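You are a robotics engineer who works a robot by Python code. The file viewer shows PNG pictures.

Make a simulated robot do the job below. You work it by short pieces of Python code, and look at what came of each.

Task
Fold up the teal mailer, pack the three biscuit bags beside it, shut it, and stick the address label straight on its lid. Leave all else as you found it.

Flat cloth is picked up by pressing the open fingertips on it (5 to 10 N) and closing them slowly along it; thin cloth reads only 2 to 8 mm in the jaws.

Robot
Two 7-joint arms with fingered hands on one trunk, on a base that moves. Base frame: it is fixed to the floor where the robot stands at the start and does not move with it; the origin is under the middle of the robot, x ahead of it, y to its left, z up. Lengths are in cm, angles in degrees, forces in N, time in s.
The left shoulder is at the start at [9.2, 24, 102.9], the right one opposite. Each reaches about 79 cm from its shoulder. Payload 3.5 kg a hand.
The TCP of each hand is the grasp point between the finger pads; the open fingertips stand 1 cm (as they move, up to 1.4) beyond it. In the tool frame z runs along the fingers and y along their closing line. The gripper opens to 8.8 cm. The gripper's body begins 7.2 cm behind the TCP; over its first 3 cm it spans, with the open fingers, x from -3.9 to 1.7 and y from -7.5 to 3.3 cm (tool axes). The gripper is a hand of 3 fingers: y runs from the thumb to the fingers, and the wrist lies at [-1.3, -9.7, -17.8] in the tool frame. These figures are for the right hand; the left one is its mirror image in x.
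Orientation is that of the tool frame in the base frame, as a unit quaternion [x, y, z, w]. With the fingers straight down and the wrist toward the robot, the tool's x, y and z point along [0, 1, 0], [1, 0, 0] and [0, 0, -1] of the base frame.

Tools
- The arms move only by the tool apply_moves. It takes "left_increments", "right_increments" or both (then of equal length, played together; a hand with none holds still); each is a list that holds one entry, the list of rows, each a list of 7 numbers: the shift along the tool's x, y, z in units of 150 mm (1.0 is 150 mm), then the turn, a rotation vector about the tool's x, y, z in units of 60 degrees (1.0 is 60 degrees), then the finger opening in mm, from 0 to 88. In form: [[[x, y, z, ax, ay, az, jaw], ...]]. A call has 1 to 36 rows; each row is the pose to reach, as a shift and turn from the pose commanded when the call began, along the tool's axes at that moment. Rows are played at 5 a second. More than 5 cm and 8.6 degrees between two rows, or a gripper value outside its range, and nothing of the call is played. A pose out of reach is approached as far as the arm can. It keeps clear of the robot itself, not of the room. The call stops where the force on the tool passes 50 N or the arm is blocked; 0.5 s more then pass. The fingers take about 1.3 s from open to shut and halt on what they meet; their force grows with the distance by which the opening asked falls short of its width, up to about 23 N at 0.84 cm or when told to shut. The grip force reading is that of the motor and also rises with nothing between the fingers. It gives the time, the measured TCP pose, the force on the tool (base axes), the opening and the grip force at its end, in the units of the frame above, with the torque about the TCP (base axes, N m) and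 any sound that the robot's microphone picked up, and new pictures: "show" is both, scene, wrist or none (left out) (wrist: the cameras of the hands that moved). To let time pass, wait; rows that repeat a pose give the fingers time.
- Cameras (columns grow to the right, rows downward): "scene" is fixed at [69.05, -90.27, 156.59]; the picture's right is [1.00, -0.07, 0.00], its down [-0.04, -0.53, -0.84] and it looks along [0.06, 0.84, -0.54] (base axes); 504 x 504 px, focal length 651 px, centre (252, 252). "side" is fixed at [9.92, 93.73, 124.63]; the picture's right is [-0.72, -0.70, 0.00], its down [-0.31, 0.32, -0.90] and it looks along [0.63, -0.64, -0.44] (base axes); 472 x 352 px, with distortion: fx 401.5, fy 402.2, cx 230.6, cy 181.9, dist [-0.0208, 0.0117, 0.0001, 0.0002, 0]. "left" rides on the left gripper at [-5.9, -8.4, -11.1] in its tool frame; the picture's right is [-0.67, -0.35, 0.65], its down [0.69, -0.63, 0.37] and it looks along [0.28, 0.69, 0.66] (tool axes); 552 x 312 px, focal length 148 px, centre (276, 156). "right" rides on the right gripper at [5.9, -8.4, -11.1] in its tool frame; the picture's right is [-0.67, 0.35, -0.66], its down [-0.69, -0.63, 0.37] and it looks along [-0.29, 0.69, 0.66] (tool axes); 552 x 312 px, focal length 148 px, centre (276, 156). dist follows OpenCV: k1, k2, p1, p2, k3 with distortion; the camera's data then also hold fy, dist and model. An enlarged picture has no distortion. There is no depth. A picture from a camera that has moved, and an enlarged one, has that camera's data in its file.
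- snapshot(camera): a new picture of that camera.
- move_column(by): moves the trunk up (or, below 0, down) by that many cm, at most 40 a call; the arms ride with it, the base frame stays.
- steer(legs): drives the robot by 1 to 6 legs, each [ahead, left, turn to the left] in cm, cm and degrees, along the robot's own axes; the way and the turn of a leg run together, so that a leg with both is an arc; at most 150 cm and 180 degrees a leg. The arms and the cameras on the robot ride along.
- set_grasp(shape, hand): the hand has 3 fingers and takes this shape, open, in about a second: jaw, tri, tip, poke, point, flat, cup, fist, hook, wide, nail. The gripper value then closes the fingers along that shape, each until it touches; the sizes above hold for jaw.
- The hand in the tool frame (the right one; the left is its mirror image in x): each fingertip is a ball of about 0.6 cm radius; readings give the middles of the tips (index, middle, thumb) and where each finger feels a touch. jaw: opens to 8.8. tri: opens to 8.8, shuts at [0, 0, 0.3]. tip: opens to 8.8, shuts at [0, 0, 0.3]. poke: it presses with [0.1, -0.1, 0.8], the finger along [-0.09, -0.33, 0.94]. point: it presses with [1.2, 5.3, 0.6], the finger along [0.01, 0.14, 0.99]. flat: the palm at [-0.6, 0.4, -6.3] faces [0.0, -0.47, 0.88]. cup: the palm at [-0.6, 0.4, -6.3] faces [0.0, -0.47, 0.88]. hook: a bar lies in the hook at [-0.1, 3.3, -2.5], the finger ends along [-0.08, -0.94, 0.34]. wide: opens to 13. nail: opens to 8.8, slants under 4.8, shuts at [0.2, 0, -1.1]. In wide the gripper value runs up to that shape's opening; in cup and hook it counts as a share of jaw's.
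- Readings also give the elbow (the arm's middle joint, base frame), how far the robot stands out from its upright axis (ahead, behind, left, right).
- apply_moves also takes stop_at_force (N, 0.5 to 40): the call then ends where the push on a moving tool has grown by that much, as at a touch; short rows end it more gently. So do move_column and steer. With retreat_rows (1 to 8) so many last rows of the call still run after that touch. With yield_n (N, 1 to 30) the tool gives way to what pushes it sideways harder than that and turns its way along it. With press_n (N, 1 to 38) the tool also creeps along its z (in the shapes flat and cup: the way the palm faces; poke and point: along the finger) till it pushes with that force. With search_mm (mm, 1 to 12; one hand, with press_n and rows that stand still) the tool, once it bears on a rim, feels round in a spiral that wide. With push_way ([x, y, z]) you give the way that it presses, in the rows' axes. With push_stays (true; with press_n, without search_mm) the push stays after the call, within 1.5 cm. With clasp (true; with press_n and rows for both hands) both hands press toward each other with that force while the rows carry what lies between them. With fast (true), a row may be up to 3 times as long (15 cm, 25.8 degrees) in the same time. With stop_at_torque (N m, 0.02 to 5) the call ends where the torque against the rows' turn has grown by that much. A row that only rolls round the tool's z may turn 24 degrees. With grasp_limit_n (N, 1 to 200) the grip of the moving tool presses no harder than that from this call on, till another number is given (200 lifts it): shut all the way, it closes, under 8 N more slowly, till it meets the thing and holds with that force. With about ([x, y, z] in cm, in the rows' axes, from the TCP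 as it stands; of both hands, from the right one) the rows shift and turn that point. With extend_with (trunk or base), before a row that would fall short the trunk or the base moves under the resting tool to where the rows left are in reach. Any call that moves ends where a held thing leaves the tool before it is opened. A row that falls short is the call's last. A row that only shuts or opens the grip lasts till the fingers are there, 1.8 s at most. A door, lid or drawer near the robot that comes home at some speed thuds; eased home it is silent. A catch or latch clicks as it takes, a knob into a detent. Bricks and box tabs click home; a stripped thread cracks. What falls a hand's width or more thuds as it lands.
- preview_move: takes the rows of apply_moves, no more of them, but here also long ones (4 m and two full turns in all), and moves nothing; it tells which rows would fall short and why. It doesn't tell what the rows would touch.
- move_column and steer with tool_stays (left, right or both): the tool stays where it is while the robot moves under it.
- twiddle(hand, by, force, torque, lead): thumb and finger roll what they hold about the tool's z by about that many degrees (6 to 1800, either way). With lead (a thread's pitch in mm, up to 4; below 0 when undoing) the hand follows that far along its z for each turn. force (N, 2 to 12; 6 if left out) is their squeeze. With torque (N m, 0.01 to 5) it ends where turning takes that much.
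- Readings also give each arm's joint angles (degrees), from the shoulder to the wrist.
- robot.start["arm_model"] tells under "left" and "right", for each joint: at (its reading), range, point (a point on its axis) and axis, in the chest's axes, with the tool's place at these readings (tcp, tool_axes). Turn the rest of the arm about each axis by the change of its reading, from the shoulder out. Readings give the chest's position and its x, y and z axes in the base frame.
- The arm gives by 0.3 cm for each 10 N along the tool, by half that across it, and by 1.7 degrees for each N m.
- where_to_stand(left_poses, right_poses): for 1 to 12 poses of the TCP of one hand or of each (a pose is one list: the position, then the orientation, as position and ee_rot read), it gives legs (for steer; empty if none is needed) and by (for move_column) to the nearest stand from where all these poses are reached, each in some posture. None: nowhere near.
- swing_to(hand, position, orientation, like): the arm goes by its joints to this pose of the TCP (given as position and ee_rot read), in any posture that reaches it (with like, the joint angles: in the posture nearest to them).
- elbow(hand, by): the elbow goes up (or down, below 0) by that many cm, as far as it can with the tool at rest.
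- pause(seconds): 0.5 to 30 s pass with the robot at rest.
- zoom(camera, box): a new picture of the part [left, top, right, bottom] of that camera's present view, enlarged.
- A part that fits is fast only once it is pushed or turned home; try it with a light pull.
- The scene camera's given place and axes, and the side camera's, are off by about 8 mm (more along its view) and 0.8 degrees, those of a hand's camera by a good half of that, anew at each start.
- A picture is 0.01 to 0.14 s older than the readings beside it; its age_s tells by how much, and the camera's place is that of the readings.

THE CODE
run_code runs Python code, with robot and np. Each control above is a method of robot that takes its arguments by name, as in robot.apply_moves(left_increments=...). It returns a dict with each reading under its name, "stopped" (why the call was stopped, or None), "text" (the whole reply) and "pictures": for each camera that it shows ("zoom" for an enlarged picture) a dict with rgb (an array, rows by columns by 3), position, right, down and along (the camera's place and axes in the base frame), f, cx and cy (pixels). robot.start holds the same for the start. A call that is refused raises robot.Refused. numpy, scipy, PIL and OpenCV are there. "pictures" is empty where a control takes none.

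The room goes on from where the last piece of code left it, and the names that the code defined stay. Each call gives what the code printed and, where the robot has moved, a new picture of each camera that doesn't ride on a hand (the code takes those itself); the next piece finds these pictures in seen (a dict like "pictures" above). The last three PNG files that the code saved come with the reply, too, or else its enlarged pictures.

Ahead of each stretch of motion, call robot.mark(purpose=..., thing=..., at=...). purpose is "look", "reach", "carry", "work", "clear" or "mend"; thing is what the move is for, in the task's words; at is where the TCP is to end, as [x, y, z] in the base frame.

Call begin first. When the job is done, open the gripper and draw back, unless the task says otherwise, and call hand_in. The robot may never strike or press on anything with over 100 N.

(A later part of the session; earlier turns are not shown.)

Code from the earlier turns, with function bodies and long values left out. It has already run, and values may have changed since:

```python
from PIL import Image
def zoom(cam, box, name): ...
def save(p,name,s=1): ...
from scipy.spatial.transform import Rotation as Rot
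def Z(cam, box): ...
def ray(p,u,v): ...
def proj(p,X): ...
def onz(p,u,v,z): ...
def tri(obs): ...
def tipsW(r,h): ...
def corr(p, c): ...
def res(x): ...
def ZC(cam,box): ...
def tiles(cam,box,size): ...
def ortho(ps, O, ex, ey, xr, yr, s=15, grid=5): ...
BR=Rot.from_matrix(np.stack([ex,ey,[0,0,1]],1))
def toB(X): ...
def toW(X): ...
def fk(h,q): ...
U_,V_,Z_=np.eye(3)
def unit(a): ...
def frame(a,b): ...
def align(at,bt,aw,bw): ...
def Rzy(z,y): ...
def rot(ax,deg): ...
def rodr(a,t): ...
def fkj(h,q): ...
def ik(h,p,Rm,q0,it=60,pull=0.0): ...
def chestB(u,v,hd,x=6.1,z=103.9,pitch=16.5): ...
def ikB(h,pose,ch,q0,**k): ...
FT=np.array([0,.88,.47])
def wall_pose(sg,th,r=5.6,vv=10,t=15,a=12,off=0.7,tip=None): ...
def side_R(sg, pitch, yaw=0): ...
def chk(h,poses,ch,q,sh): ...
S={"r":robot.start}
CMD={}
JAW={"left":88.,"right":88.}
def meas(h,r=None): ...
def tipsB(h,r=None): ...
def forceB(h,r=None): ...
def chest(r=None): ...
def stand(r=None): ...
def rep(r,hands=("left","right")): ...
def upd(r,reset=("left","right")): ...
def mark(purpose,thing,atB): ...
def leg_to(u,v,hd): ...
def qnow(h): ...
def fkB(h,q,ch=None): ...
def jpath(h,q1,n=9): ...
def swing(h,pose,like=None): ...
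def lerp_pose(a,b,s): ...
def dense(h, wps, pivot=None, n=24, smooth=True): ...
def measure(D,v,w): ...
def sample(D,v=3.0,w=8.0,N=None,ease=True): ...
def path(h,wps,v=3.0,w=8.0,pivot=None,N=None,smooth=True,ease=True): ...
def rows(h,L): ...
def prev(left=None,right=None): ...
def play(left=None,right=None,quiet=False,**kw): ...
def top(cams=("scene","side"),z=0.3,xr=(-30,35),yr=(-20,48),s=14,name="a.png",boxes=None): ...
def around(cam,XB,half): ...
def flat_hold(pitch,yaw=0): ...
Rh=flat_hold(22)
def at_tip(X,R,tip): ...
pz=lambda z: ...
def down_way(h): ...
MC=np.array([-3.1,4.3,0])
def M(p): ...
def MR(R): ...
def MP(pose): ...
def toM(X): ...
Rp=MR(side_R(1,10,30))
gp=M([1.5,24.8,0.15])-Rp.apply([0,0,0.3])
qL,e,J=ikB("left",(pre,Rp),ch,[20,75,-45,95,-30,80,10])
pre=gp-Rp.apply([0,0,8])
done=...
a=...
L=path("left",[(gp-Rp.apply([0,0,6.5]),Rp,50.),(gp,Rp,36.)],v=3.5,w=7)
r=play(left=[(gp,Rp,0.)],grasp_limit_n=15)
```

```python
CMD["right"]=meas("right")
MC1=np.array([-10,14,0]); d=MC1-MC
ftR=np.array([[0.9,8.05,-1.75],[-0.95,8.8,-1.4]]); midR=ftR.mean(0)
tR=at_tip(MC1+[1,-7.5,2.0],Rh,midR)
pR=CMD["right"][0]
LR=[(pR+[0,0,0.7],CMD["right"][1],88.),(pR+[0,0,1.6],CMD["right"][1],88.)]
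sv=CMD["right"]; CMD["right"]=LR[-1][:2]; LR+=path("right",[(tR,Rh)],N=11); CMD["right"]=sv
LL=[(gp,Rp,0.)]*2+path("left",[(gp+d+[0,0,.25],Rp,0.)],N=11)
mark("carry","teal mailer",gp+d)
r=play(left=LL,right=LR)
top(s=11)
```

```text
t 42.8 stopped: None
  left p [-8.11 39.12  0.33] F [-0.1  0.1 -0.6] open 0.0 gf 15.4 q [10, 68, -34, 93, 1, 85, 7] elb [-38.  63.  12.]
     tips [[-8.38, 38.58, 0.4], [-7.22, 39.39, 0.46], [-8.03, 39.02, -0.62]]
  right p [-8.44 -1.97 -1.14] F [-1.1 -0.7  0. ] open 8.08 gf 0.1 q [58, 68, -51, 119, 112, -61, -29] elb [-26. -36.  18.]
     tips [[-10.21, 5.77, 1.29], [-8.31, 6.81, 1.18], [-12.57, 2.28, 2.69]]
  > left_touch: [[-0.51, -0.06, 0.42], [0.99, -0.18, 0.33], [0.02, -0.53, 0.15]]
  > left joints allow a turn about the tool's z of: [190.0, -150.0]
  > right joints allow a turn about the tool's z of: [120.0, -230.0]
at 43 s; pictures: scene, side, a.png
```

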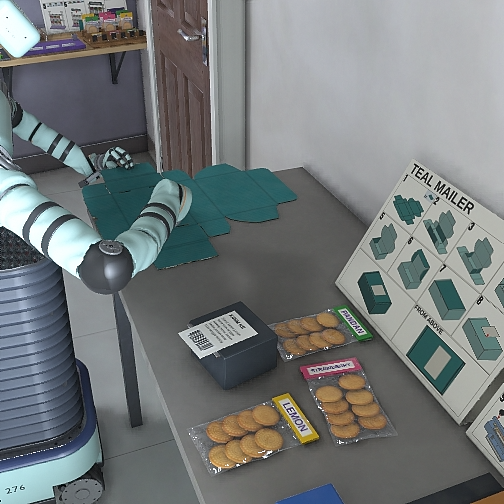

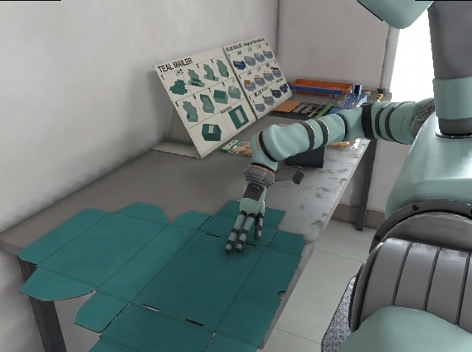

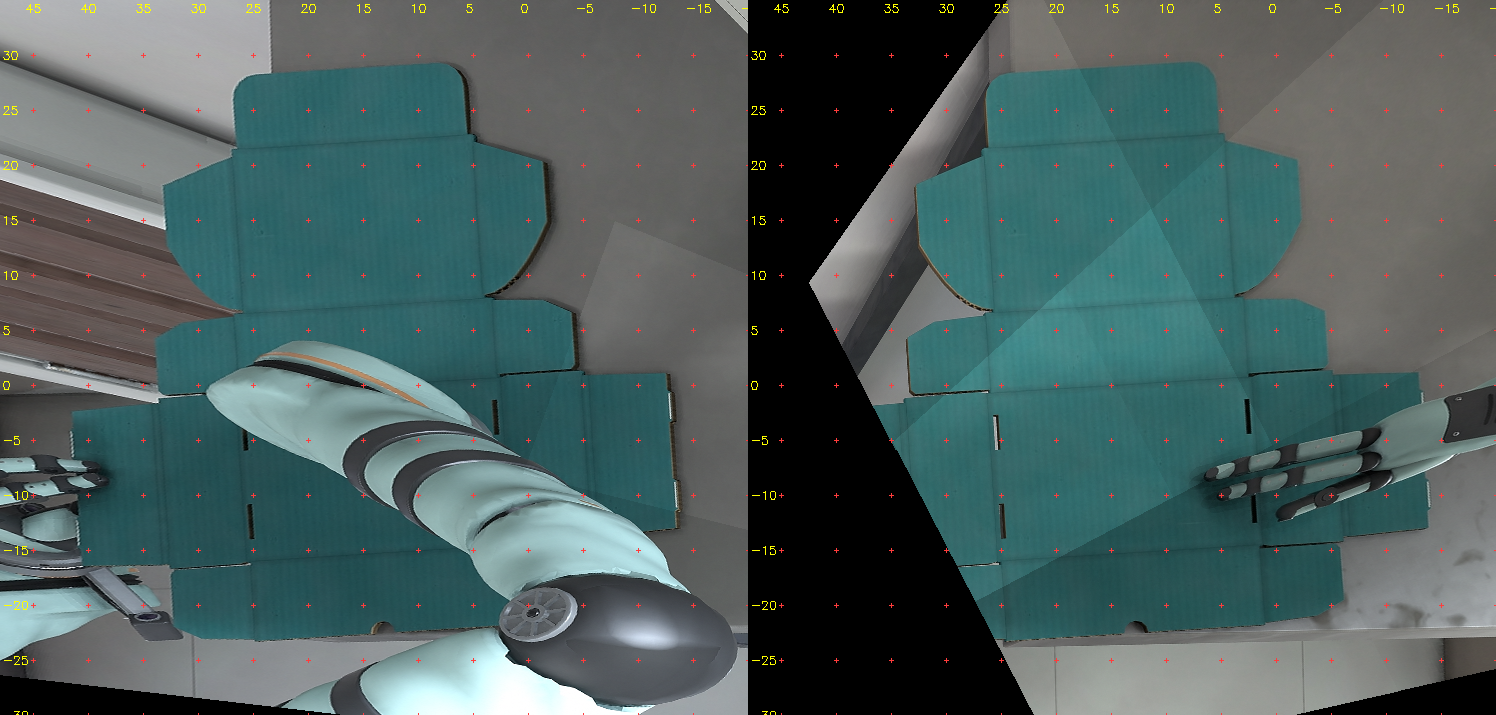

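```python
MC=np.array([-7.6,13.8,0]); MA=3.7
d2=np.array([-1.0,1.7,0]); MC=MC+d2
RhM=MR(Rh)
tR=at_tip(M([0.6,-8,1.5]),RhM,midR)
mark("carry","teal mailer",CMD["left"][0]+d2)
r=play(left=path("left",[(CMD["left"][0]+d2,Rp,0.)],N=4),right=path("right",[(tR,RhM)],N=4),quiet=True)
mark("work","teal mailer base",tR-[0,0,.9])
r=play(right=[(tR,RhM,88.)]*5,press_n=8,push_stays=True,push_way=down_way("right"))
def fitflat(cam="side",box=None):
    T=tiles(cam,box or {"scene":[60,130,360,330],"side":[0,150,330,352]}[cam],{"scene":110,"side":120}[cam])
    R=BR*rot(Z_,MA)
    return ortho(T,toW(MC+[0,0,.3]),R.apply(U_),R.apply(V_),[-18,18],[-22,30],s=20)
Image.fromarray(fitflat("side")).save("a.png")
```

```text
OFF right 0.9 1.9
t 45.2 stopped: None
  right p [-6.28 -0.51 -2.01] F [-0.1 -2.5  5.3] open 0.0 gf 0.0 q [60, 63, -51, 112, 116, -63, -37] elb [-25. -34.  16.]
     tips [[-8.56, 7.1, 0.8], [-6.76, 8.21, 0.79], [-10.66, 3.33, 1.96]]
  > left_mean force: [0.24, -0.05, 0.35]
  > left_touch: [[-0.48, -0.1, 0.43], [0.93, -0.07, 0.35], [0.02, -0.49, 0.27]]
  > right_mean force: [0.1, -0.78, 1.59]
  > right_still pressing with: 8
  > right_touch: [[0.92, 8.09, -1.72], [-0.8, 9.1, -1.34], -]
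  > right joints allow a turn about the tool's z of: [150.0, -220.0]
at 45 s; pictures: scene, side, a.png
```

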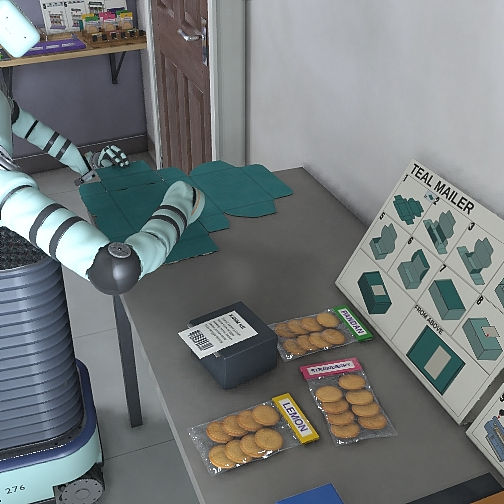

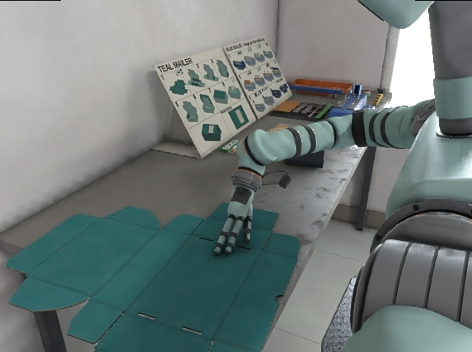

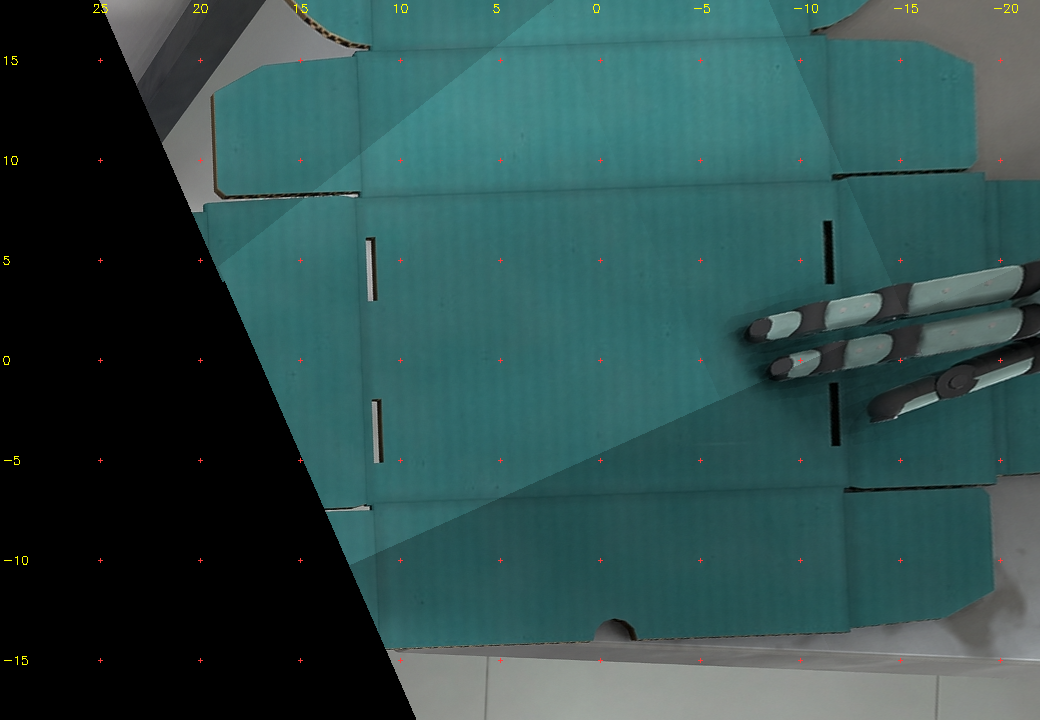

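```python
MC=M([0.93,-0.15,0]); MA+=2.2; print(MC,MA)
FTIP=np.array([0.95,8.75,-1.38])
def WP(sg,th,**k):
    k.setdefault("t",28); k.setdefault("r",5.5)
    return MP(wall_pose(sg,th,**k))
pw0=WP(-1,-12,vv=9.8,a=10); pw0=(pw0[0],WP(-1,0,a=10)[1]); pw0=(M([-13.1,9.8,-1.7])-pw0[1].apply(FTIP),pw0[1])
pre=(pw0[0]+rot(Z_,MA).apply([-2.5,15,-0.5]),pw0[1])
print(pre[0].round(1),toM(pre[0]).round(1),toM(CMD["left"][0]).round(1))
pL=CMD["left"][0]
L=[(pL,Rp,14.),(pL,Rp,28.)]; sv=JAW["left"]; JAW["left"]=28.
L+=path("left",[(pL-Rp.apply([0,0,4.5]),Rp,60.),(M([-6.5,33,-3]),lerp_pose((pL,Rp),pre,.5)[1],80.),(pre[0],pre[1],88.)],v=3,w=6); JAW["left"]=sv
for p,R,j in L: print(toM(p).round(1),round(j),toM(p+R.apply([0,j/20+.5,0.3])).round(1))
prev(left=L)
for th in (0,40,80,108):
    q,e,J=ikB("left",WP(-1,th,a=10),chest(),qnow("left"),pull=.3); print(th,q.round(0),round(e,2),J[3].round(0),J[5].round(0))
```

```text
[-7.66225863 15.4103277   0.        ] 5.9
[-27.7  41.8 -10.2] [-17.2  28.3 -10.2] [ 1.2 25.3  0.5]
[ 1.2 25.3  0.5] 14 [ 1.4 24.9  1.6]
[ 1.2 25.3  0.5] 28 [ 1.4 24.7  2.3]
[ 0.9 26.3  0.8] 34 [ 1.2 25.7  2.9]
[ 0.3 28.1  1.1] 47 [ 0.6 27.3  3.9]
[-0.6 29.5  1.2] 60 [-0.2 28.6  4.6]
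[-2.6 31.3  0.2] 68 [-2.2 30.1  3.9]
[-4.7 32.5 -1.6] 74 [-4.3 30.9  2.3]
[-7.  33.  -3.4] 80 [-6.5 31.1  0.7]
[-9.5 32.9 -5.1] 82 [-9.  30.7 -1. ]
[-11.9  32.2  -6.7] 84 [-11.4  29.7  -2.7]
[-14.1  30.9  -8.2] 86 [-13.6  28.3  -4.2]
[-16.2  29.3  -9.6] 87 [-15.7  26.4  -5.7]
[-17.2  28.3 -10.2] 88 [-16.7  25.4  -6.3]
every row is in reach
left fingertips at the last pose, as now bent (base frame): [[26.3, 76.5, 67.7], [27.6, 77.2, 67.8], [26.4, 77.3, 66.9]]
0 [  3.  70. -48. 115.  -6.  51.   7.] 0.0 [-41.  64.  13.] [-28.  47.  -7.]
40 [  4.  86. -52. 133.  13.  40.  37.] 0.0 [-39.  66.  20.] [-30.  47.   1.]
80 [ 12. 100. -50. 141.  18.  37.  85.] 0.0 [-36.  66.  28.] [-27.  47.   8.]
108 [ 23. 103. -49. 138.   9.  40. 131.] 0.0 [-35.  65.  30.] [-22.  48.  11.]
at 45 s; pictures: scene, side
```

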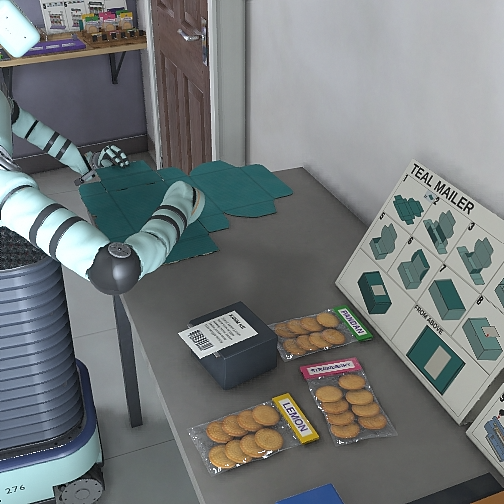

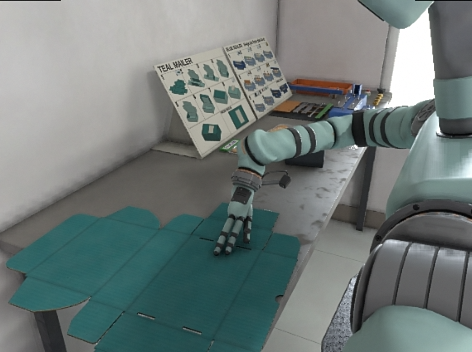

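```python
def FW(th,**k): 
    k.setdefault("a",2); k.setdefault("t",26); return WP(-1,th,**k)
R0=FW(0)[1]; pw0=(M([-13.1,10,-1.6])-R0.apply(FTIP),R0)
pre=(pw0[0]+rot(Z_,MA).apply([-1.0,14,-0.3]),R0)
L=[(pL,Rp,14.),(pL,Rp,28.)]; JAW["left"]=28.
L+=path("left",[(pL-Rp.apply([0,0,4.5]),Rp,60.),(M([-5.5,33,-3]),lerp_pose((pL,Rp),pre,.5)[1],80.),(pre[0],pre[1],88.)],v=3,w=6)
mark("reach","teal mailer front wall",pw0[0])
r=play(left=L,quiet=True)
r=robot.set_grasp(shape="flat",hand="left"); S["r"]=r; print(r["left_fingertips"], toM(tipsB("left")).round(1))
r=play(left=path("left",[pw0],v=3),quiet=True); print(r["left_fingertips"], toM(tipsB("left")).round(2), toM(tipsB("right")).round(2))
save(around("side",M([-12,11,0]),60),"a.png",2)
save(ZC("left",[200,60,480,218]),"b.png",2)
```

```text
[[-0.98, 7.77, -1.68], [0.86, 8.56, -1.3], [-4.05, 4.26, -3.71]] [[-16.2  24.9  -2.7]
 [-14.3  24.2  -2.3]
 [-19.4  28.5  -4.3]]
[[-0.86, 7.78, -1.85], [0.86, 8.92, -1.63], [-3.27, 4.66, -3.92]] [[-15.11  11.    -2.07]
 [-13.36  10.2   -1.28]
 [-17.62  14.44  -3.37]] [[ -1.8   -8.2    0.57]
 [  0.11  -7.32   0.58]
 [ -4.2  -11.8    1.73]]
at 52 s; pictures: scene, side, a.png, b.png
```

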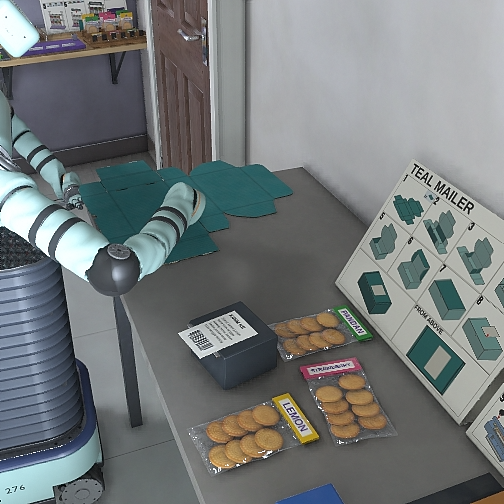

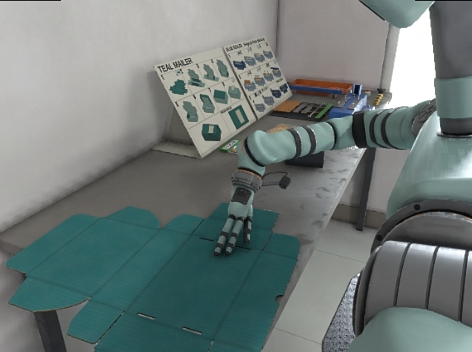

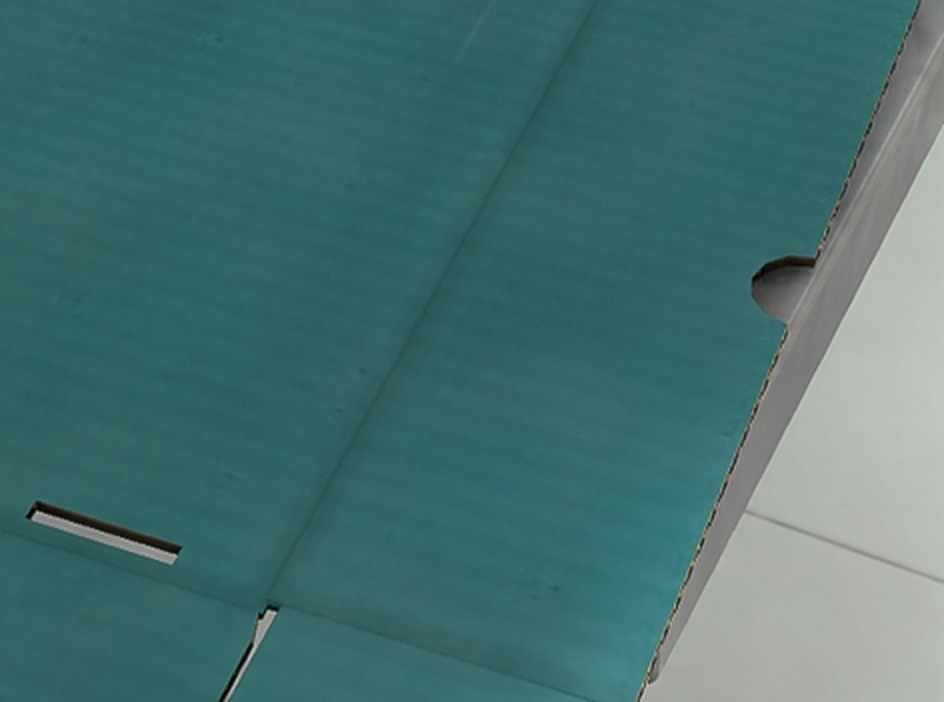

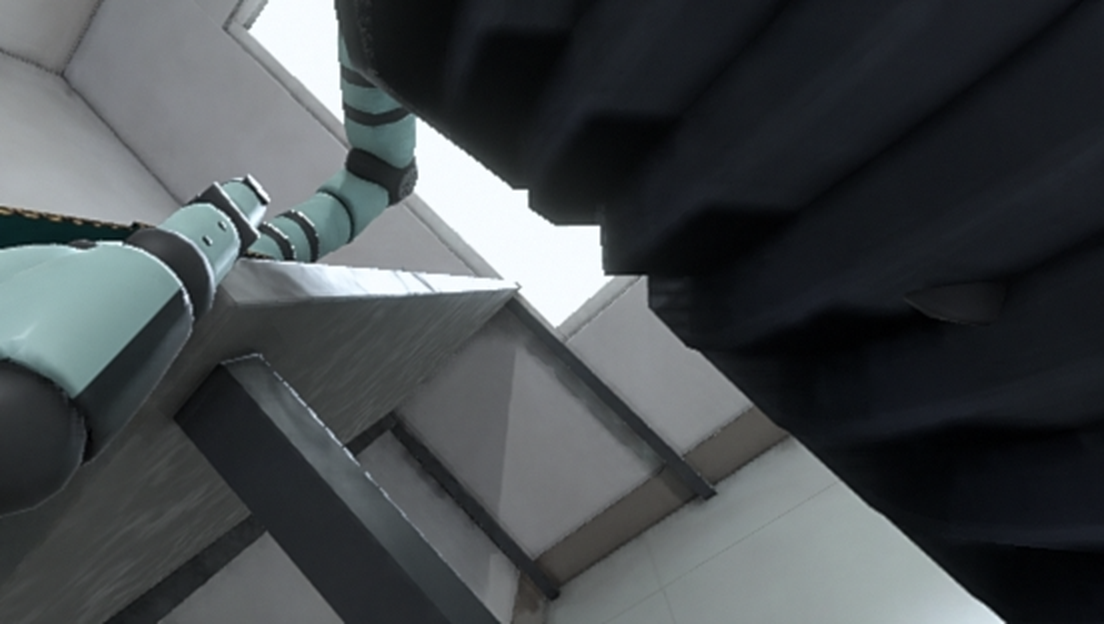

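```python
FTIP=np.array([0.86,8.92,-1.63])
wps=[FW(th) for th in np.arange(0,109,9)]
L=path("left",wps,v=3,w=6,pivot=FTIP); prev(left=L)
mark("work","teal mailer front wall",wps[-1][0])
r=play(left=L+[L[-1]]*2)
print(toM(tipsB("left")).round(2))
a=ZC("side",[110,190,330,352]); save(a,"a.png",2)
r=play(left=path("left",[FW(th) for th in (97,86,75)],v=3,w=6,pivot=FTIP))
b=ZC("side",[110,190,330,352]); save(b,"b.png",2)
c=ZC("scene",[50,130,230,310]); save(c,"c.png",2)
```

```text
every row is in reach
left fingertips at the last pose, as now bent (base frame): [[42.9, 64.8, 85.5], [43.4, 64.1, 83.5], [41.2, 67.8, 88.3]]
t 57.0 stopped: None
  left p [-23.19  28.05   8.87] F [-2.8  4.1 -3.5] open 8.06 gf 0.1 q [25, 100, -58, 136, 11, 48, 120] elb [-35.  66.  28.]
     tips [[-15.35, 25.75, 7.18], [-15.05, 25.16, 5.02], [-16.45, 29.07, 9.98]]
  > left_mean force: [-5.21, 3.48, -4.06]
  > left_touch: [[-0.6, 6.11, -4.92], [0.51, 9.12, -1.93], -]
  > right_mean force: [6.61, -1.82, 10.19]
  > right_still pressing with: 8
  > right_touch: [-, [-0.68, 8.8, -1.12], -]
  > left joints allow a turn about the tool's z of: [360.0, -30.0]
[[-6.59 11.08  7.18]
 [-6.34 10.46  5.02]
 [-7.33 14.49  9.98]]
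t 58.9 stopped: None
  left p [-27.02  27.47   4.19] F [ 1.5  1.2 -3.4] open 0.01 gf 0.1 q [14, 94, -55, 135, 8, 46, 82] elb [-37.  66.  24.]
     tips [[-19.34, 25.07, 6.97], [-19.03, 24.26, 4.93], [-22.01, 28.26, 8.88]]
  > left_touch: [[-0.65, 6.33, -3.87], [0.69, 9.2, -1.1], -]
  > right_still pressing with: 8
  > right_touch: [[1.06, 8.16, -1.72], [-0.48, 9.15, -1.4], -]
  > left joints allow a turn about the tool's z of: [250.0, -30.0]
at 59 s; pictures: scene, side, a.png, b.png, c.png
```

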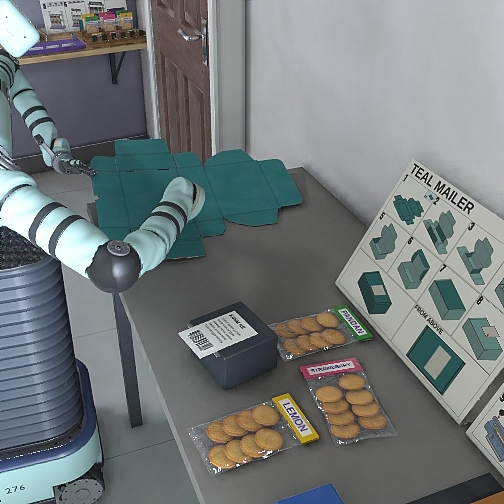

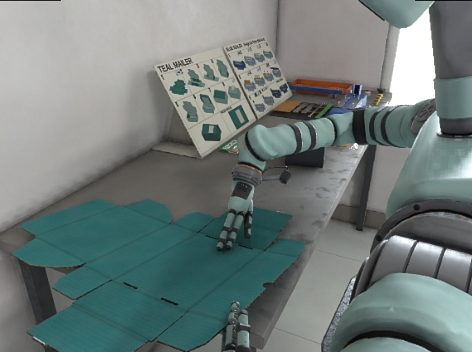

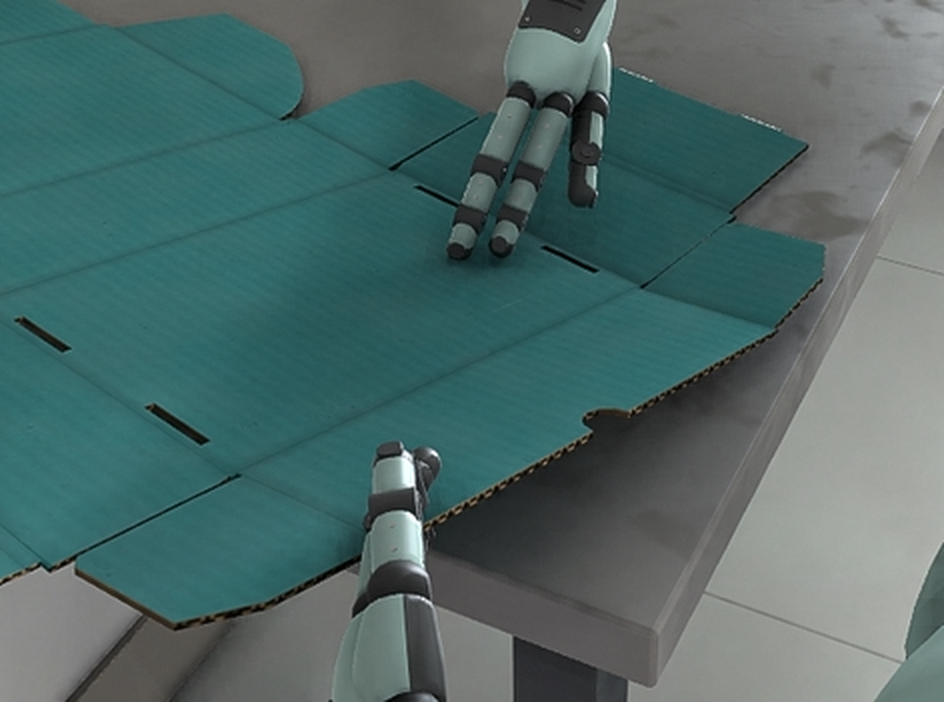

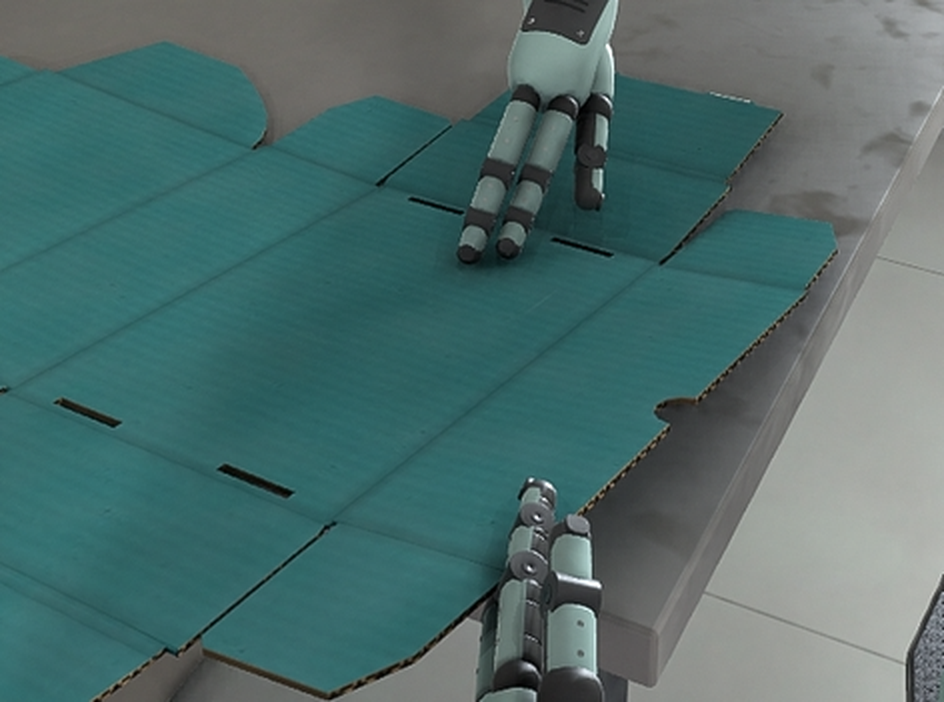

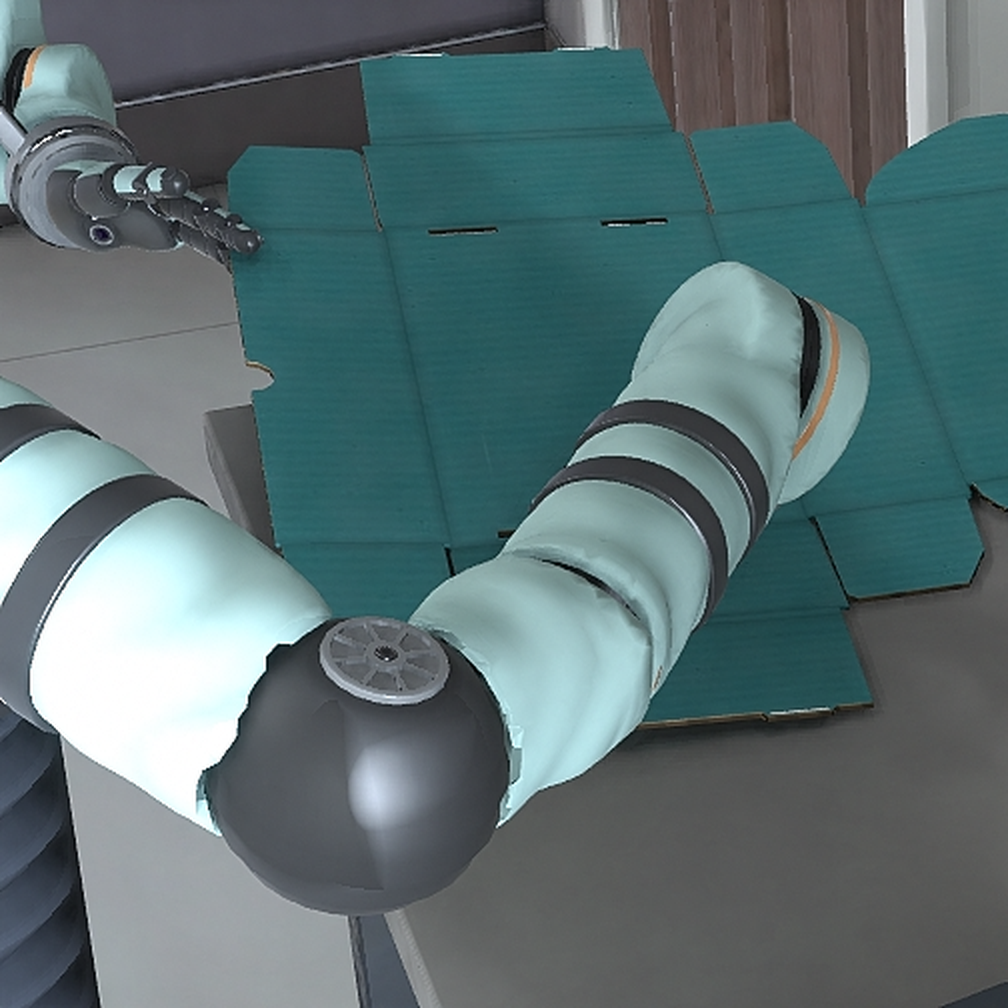

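```python
for k,(a_,b_) in {'slotLF':((88,412),(633,222)),'slotLN':((255,480),(462,231)),'frontHingeL':((333,525),(383,230)),'earCornerOut':((329,693),(245,147)),'earCornerIn':((203,650),(360,152)),'notch':((657,411),(273,378))}.items():
    X,e=tri([(b,a_[0]/2,a_[1]/2),(c,b_[0]/2,b_[1]/2)]); print(k,toB(X).round(2),toM(toB(X)).round(2),e)
print(toM(tipsB("left")).round(2)); p,R=meas("left"); print(toM(p+R.apply([[-0.65, 6.33, -3.87], [0.69, 9.2, -1.1]])).round(2))
print(toM(tipsB("right")).round(2))
save(ZC("left",[130,40,400,192]),"a.png",2)
```

```text
slotLF [-1.56 26.38  4.49] [ 7.19 10.28  4.49] [0.04, 0.04]
slotLN [-9.56 26.96  5.05] [-0.7  11.68  5.05] [0.05, 0.05]
frontHingeL [-13.18  27.69   5.3 ] [-4.22 12.79  5.3 ] [0.04, 0.04]
earCornerOut [-18.04  34.96   7.27] [-8.31 20.52  7.27] [0.11, 0.11]
earCornerIn [-12.97  34.58   6.24] [-3.3  19.62  6.24] [0.15, 0.15]
notch [-20.19  16.47   4.33] [-12.36   2.34   4.33] [0.01, 0.01]
[[-10.62  10.81   6.97]
 [-10.4    9.97   4.93]
 [-12.95  14.26   8.88]]
[[-11.01  13.35   6.64]
 [ -9.97   9.48   5.35]]
[[ -1.9   -8.14   2.04]
 [ -0.33  -7.1    1.98]
 [ -4.36 -11.81   3.11]]
at 59 s; pictures: a.png
```

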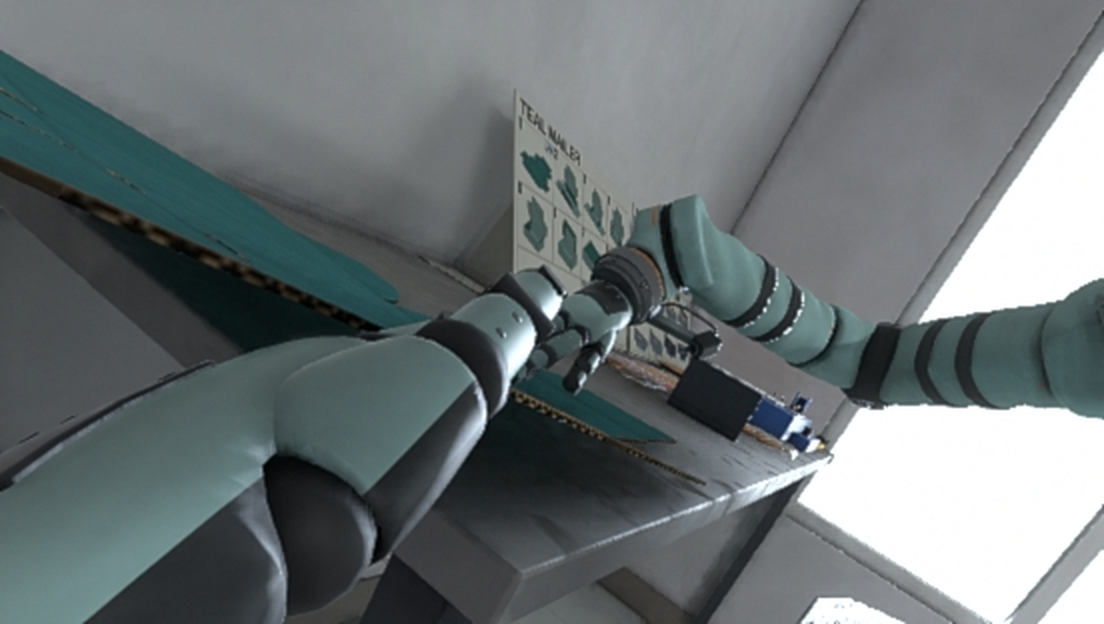

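```python
CMD["left"]=meas("left") if False else CMD["left"]
t0=CMD["left"][0]+CMD["left"][1].apply(FTIP); print(toM(t0))
Ra=FW(60)[1]; Rb=FW(48)[1]; Rc=FW(30)[1]
w=[(M([-9.9,10.1,2.0])-Ra.apply(FTIP),Ra),(M([-10.2,10.2,-0.7])-Rb.apply(FTIP),Rb),(M([-13.5,10.8,-1.1])-Rc.apply(FTIP),Rc)]
mark("mend","teal mailer",w[-1][0])
r=play(left=path("left",w,v=1.5,w=5,pivot=FTIP)); rep(r,["right"])
Image.fromarray(fitflat("side")).save("a.png")
```

```text
[-9.69965283 10.          5.28141871]
t 61.8 stopped: None
  left p [-27.7   28.23  -7.75] F [-0.4  0.2  0.6] open 8.07 gf 0.2 q [4, 74, -50, 117, -13, 54, 41] elb [-40.  65.  14.]
     tips [[-24.33, 25.41, -0.65], [-22.45, 24.96, -1.01], [-27.55, 28.62, -0.85]]
  > right_still pressing with: 8
  > right_touch: [[1.09, 8.06, -1.64], [-0.83, 8.84, -1.29], -]
  > left joints allow a turn about the tool's z of: [190.0, -80.0]
t 61.8 stopped: None
  right p [-6.31 -0.48 -2.1 ] F [-0.8 -1.5  4.2] open 0.0 gf 0.0 q [59, 62, -51, 112, 117, -64, -37] elb [-25. -34.  16.]
     tips [[-8.66, 7.07, 0.73], [-6.82, 8.27, 0.59], [-10.71, 3.32, 1.89]]
  > right_still pressing with: 8
  > right_touch: [[1.09, 8.06, -1.64], [-0.83, 8.84, -1.29], -]
  > left joints allow a turn about the tool's z of: [190.0, -80.0]
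at 62 s; pictures: scene, side, a.png
```

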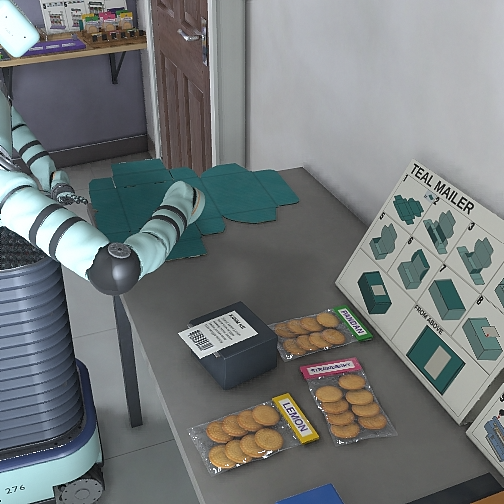

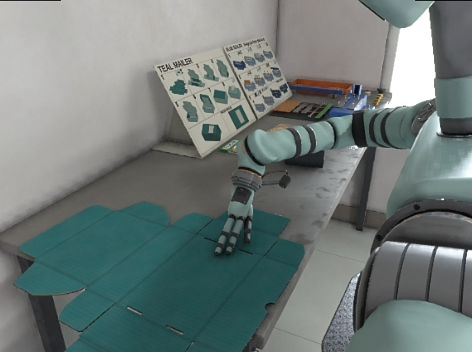

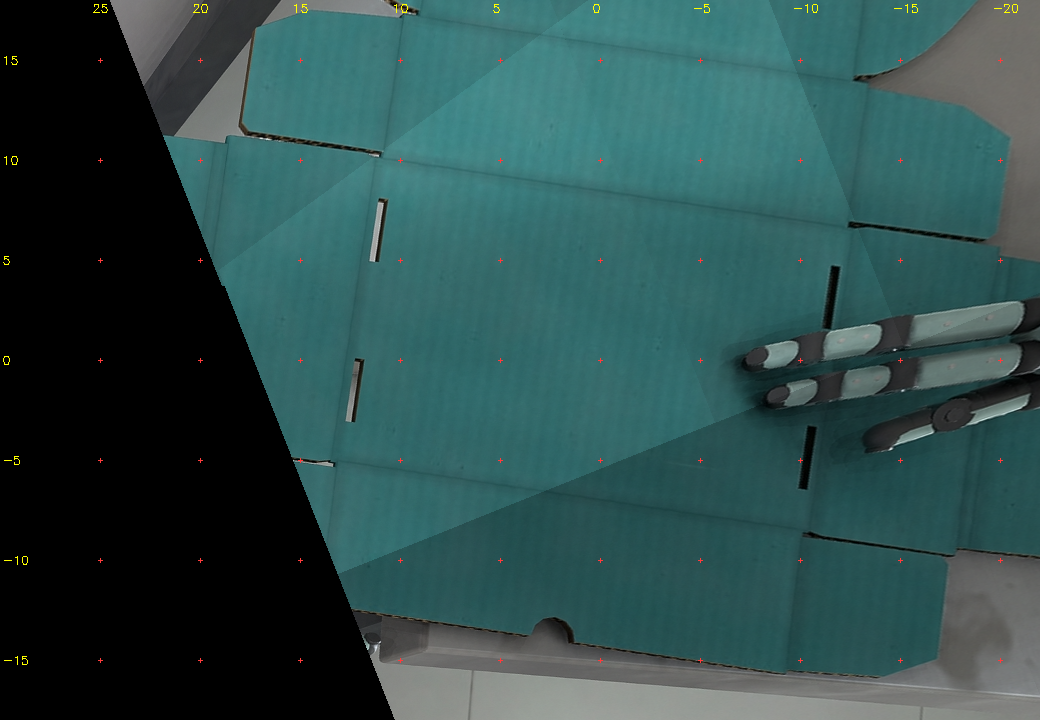

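```python
MC=M([0.82,0.35,0]); MA=MA-8.4; print(MC,MA)
def BW(th,**k):
    k.setdefault("a",min(8,-16+th*0.3)); k.setdefault("t",26); k.setdefault("vv",9.7); return WP(1,th,**k)
for st in (None,(-49.5,15,-8),(-50,17,-14)):
    ch=chest() if st is None else chestB(*st); print(st)
    q=qnow("left")
    for nm,ps in [(f"B{th}",BW(th)) for th in (0,20,40,60,90,115)]+[(f"F{th}",FW(th,r=5)) for th in (0,70,110)]:
        for _ in range(3): q,e,J=ikB("left",ps,ch,q,pull=.3)
        print(" ",nm,q.round(0),round(e,2),J[3].round(0),J[5].round(0))
    q=qnow("right")
    for yaw,tilt in ((30,22),(45,22),(70,10)):
        R=MR(side_R(-1,90-tilt,-(90-yaw))*Rot.identity()) 
        R=MR(rot(Z_,yaw-90)*side_R(-1,90-tilt))
        for _ in range(3): q,e,J=ikB("right",(M([1,4,1]),R),ch,q,pull=.3)
        print("  hold",yaw,tilt,q.round(0),round(e,2),J[3].round(0),J[5].round(0))
```

```text
[-6.88257971 15.84276357  0.        ] -2.5
None
  B0 [ 46.  49. -48.  60. -31.  74.  39.] 0.0 [-23.  54.   8.] [ 1. 48. -6.]
  B20 [ 55.  42. -49.  43. -40.  94.  14.] 0.0 [-19.  50.   8.] [ 6. 49. -5.]
  B40 [ 64.  40. -53.  31. -47. 108.  -9.] 0.0 [-16.  47.  11.] [ 9. 49. -2.]
  B60 [ 67.  45. -55.  39. -48. 106. -23.] 0.0 [-16.  49.  13.] [11. 49.  3.]
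  B90 [ 63.  58. -50.  65. -46.  87. -35.] 0.0 [-19.  55.  16.] [ 8. 49.  9.]
  B115 [ 53.  65. -42.  82. -43.  75. -51.] 0.0 [-23.  59.  16.] [ 4. 49. 11.]
  F0 [ 21.  73. -55. 103. -22.  68.  21.] 0.0 [-35.  64.  14.] [-18.  50.  -6.]
  F70 [ 25.  92. -59. 123.  -8.  60.  88.] 0.0 [-34.  66.  23.] [-21.  50.   3.]
  F110 [ 43.  97. -70. 124.  -4.  62. 132.] 0.0 [-32.  65.  27.] [-17.  50.   7.]
  hold 30 22 [ 48.  12. -51. 119.  24. -96.  71.] 0.0 [-26. -13.   0.] [-19.  11.  14.]
  hold 45 22 [ 54.  23. -52. 119.  35. -80.  61.] 0.0 [-22. -18.   4.] [-16.   8.  14.]
  hold 70 10 [ 73.  33. -60. 109.  71. -65.  35.] 0.0 [-16. -20.  13.] [-9.  8. 17.]
(-49.5, 15, -8)
  B0 [ 34.  57. -43.  77. -22.  63.  38.] 0.0 [-22.  58.   8.] [ 1. 48. -6.]
  B20 [ 40.  53. -41.  66. -32.  79.  19.] 0.0 [-19.  56.   8.] [ 6. 49. -5.]
  B40 [ 47.  54. -43.  61. -39.  88.   1.] 0.0 [-16.  55.  10.] [ 9. 49. -2.]
  B60 [ 51.  59. -45.  66. -41.  88. -14.] 0.0 [-15.  56.  12.] [11. 49.  3.]
  B90 [ 48.  69. -41.  83. -41.  75. -30.] 0.0 [-17.  60.  16.] [ 8. 49.  9.]
  B115 [ 37.  74. -31.  97. -38.  65. -48.] 0.0 [-21.  62.  16.] [ 4. 49. 11.]
  F0 [  9.  77. -52. 111. -16.  63.  12.] 0.0 [-30.  65.  15.] [-18.  50.  -6.]
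  F70 [ 10.  97. -55. 131.   0.  57.  73.] 0.0 [-29.  67.  25.] [-21.  50.   3.]
  F110 [ 19. 103. -55. 133.   4.  59. 119.] 0.0 [-28.  66.  29.] [-17.  50.   7.]
  hold 30 22 [ 47.  10. -54. 122.  24. -98.  70.] 0.0 [-26. -12.  -1.] [-19.  11.  14.]
  hold 45 22 [ 54.  21. -56. 123.  36. -81.  61.] 0.0 [-22. -18.   3.] [-16.   8.  14.]
  hold 70 10 [ 75.  31. -62. 113.  71. -65.  36.] 0.0 [-16. -20.  13.] [-9.  8. 17.]
(-50, 17, -14)
  B0 [ 26.  61. -39.  81. -16.  60.  34.] 0.0 [-20.  59.   9.] [ 1. 48. -6.]
  B20 [ 33.  58. -37.  71. -27.  75.  17.] 0.0 [-18.  57.   8.] [ 6. 49. -5.]
  B40 [ 39.  59. -38.  67. -34.  83.   1.] 0.0 [-16.  57.  10.] [ 9. 49. -2.]
  B60 [ 42.  64. -39.  72. -37.  84. -13.] 0.0 [-15.  57.  13.] [11. 49.  3.]
  B90 [ 38.  74. -33.  88. -37.  71. -30.] 0.0 [-17.  61.  16.] [ 8. 49.  9.]
  B115 [ 25.  77. -22. 101. -34.  61. -49.] 0.0 [-20.  63.  17.] [ 4. 49. 11.]
  F0 [  2.  78. -49. 113. -10.  62.   5.] 0.0 [-28.  66.  16.] [-18.  50.  -6.]
  F70 [  3.  99. -55. 133.   8.  58.  62.] 0.0 [-25.  66.  27.] [-21.  50.   3.]
  F110 [  8. 107. -51. 135.  12.  61. 108.] 0.0 [-24.  65.  31.] [-17.  50.   7.]
  hold 30 22 [ 52.  11. -57. 119.  28. -93.  69.] 0.0 [-27. -13.   1.] [-19.  11.  14.]
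  hold 45 22 [ 60.  21. -59. 119.  39. -75.  58.] 0.0 [-24. -18.   5.] [-16.   8.  14.]
  hold 70 10 [ 78.  27. -64. 107.  76. -62.  28.] 0.0 [-19. -19.  13.] [-9.  8. 17.]
at 62 s; pictures: none, as the robot has not moved
```

```python
ftR=np.array([[0.95,8.08,-1.9],[-0.92,8.9,-1.5]]); midR=ftR.mean(0); dv=unit(ftR[1]-ftR[0])
Rh2=MR(flat_hold(36,12)); print(toM(MC+Rh2.apply(FT)).round(2))
hp=[-2.0,3.2]
CMD["right"]=meas("right"); pR,RR=CMD["right"]
tR=at_tip(M(hp+[1.6]),Rh2,midR)
print("thumb,cam",toM(tR+Rh2.apply([[3.35,4.77,-3.97],[5.9,-8.4,-11.1],[-1.3,-9.7,-17.8]])).round(1))
LR=path("right",[(pR+[0,0.3,1.6],RR),(at_tip(M([-1.4,-1.5,3.0]),lerp_pose((pR,RR),(tR,Rh2),.6)[1],midR),lerp_pose((pR,RR),(tR,Rh2),.6)[1]),(tR,Rh2)],v=2.5,w=6,pivot=midR)
def FW(th,roll=15,**k):
    k.setdefault("a",2); k.setdefault("t",26); k.setdefault("r",5.4); p,R=WP(-1,th,**k); X=p+R.apply(FTIP)
    R2=R*rot(FT,roll); return X-R2.apply(FTIP),R2
for ro in (15,-15):
    p,R=FW(0,roll=ro); print(ro,toM(p+R.apply([[-0.86,7.78,-1.85],FTIP,[-3.27,4.66,-3.92],[-5.9,-8.4,-11.1]])).round(2).tolist())
prev(right=LR)
q,e,J=ikB("right",(tR,Rh2),chest(),qnow("right")); print(q.round(0),J[3].round(0))
```

```text
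[-0.17  0.79 -0.59]
thumb,cam [[ -4.3  -1.4   3.4]
 [ -4.1 -14.2  11.6]
 [  0.6 -12.3  20.1]]
15 [[-14.59, 10.6, -1.73], [-13.0, 10.0, -0.55], [-17.13, 13.74, -3.62], [-20.17, 26.82, -10.61]]
-15 [[-14.79, 10.99, -0.93], [-13.0, 10.0, -0.55], [-17.15, 14.68, -1.7], [-20.12, 28.35, -7.46]]
every row is in reach
right fingertips at the last pose, as now bent (base frame): [[50.8, 59.8, 79.3], [51.8, 61.6, 79.2], [50.3, 55.6, 80.9]]
[ 81.  44. -64. 110. 100. -74. -17.] [-15. -24.  19.]
at 62 s; pictures: scene, side
```

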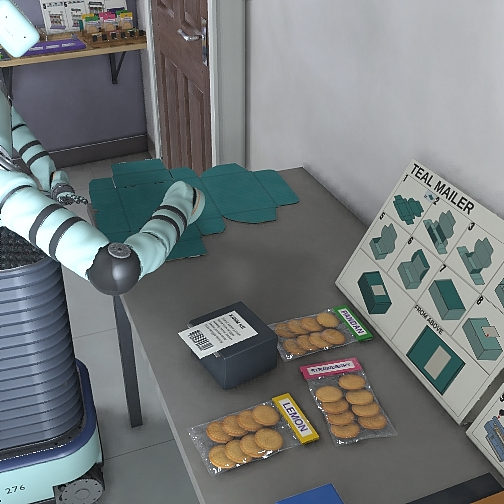

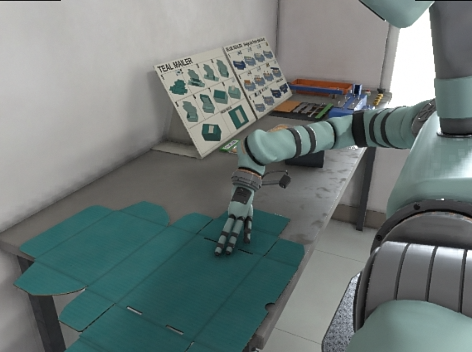

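```python
p0_,R0=FW(0); pw0=(M([-13.0,10,-1.3])-R0.apply(FTIP),R0)
LL=path("left",[pw0],pivot=FTIP,N=len(LR))
mark("reach","teal mailer base",tR)
r=play(left=LL,right=LR,quiet=True)
mark("work","teal mailer base",tR-[0,0,1])
r=play(right=[(tR,Rh2,88.)]*8,press_n=16,push_stays=True,push_way=down_way("right"))
wps=[FW(th) for th in np.arange(0,36,7)]
mark("work","teal mailer front wall",wps[-1][0])
L=path("left",wps,v=2,w=4.5,pivot=FTIP)
r=play(left=L+[L[-1]]*3); rep(r,["right"])
b=ZC("side",[110,190,330,352]); save(b,"b.png",2)
```

```text
t 66.0 stopped: None
  right p [-5.42 11.35 -0.24] F [ 1.2  1.1 15.9] open 0.0 gf 0.0 q [78, 43, -63, 109, 99, -73, -19] elb [-16. -24.  17.]
     tips [[-9.64, 18.87, 0.61], [-7.98, 20.36, 0.69], [-11.14, 14.8, 2.03]]
  > left_mean force: [-0.08, 0.01, 0.02]
  > right_mean force: [1.37, -1.21, 10.15]
  > right_still pressing with: 16
  > right_touch: [[1.05, 8.36, -2.08], [-0.91, 9.1, -1.45], -]
  > right joints allow a turn about the tool's z of: [150.0, -230.0]
t 69.1 stopped: None
  left p [-23.1   30.56  -4.56] F [-3.5 -2.6 -5.4] open 8.07 gf 0.1 q [11, 83, -47, 119, -13, 54, 43] elb [-37.  66.  19.]
     tips [[-20.94, 26.95, 2.65], [-18.9, 26.38, 2.33], [-23.91, 30.38, 2.3]]
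  > left_mean force: [-2.9, -2.21, -5.48]
  > left_touch: [-, [1.25, 9.66, -1.68], -]
  > right_mean force: [0.87, 3.14, 16.58]
  > right_still pressing with: 16
  > right_touch: [[1.1, 8.11, -1.67], [-0.87, 8.9, -1.32], -]
  > left joints allow a turn about the tool's z of: [190.0, -70.0]
t 69.1 stopped: None
  right p [-5.54 11.46 -0.12] F [ 1.3  2.9 16.7] open 8.09 gf 0.1 q [78, 43, -62, 110, 99, -73, -19] elb [-16. -24.  17.]
     tips [[-9.61, 18.78, 0.49], [-7.94, 20.17, 0.61], [-11.23, 14.93, 2.18]]
  > left_mean force: [-2.9, -2.21, -5.48]
  > left_touch: [-, [1.25, 9.66, -1.68], -]
  > right_mean force: [0.87, 3.14, 16.58]
  > right_still pressing with: 16
  > right_touch: [[1.1, 8.11, -1.67], [-0.87, 8.9, -1.32], -]
  > left joints allow a turn about the tool's z of: [190.0, -70.0]
at 69 s; pictures: scene, side, b.png
```

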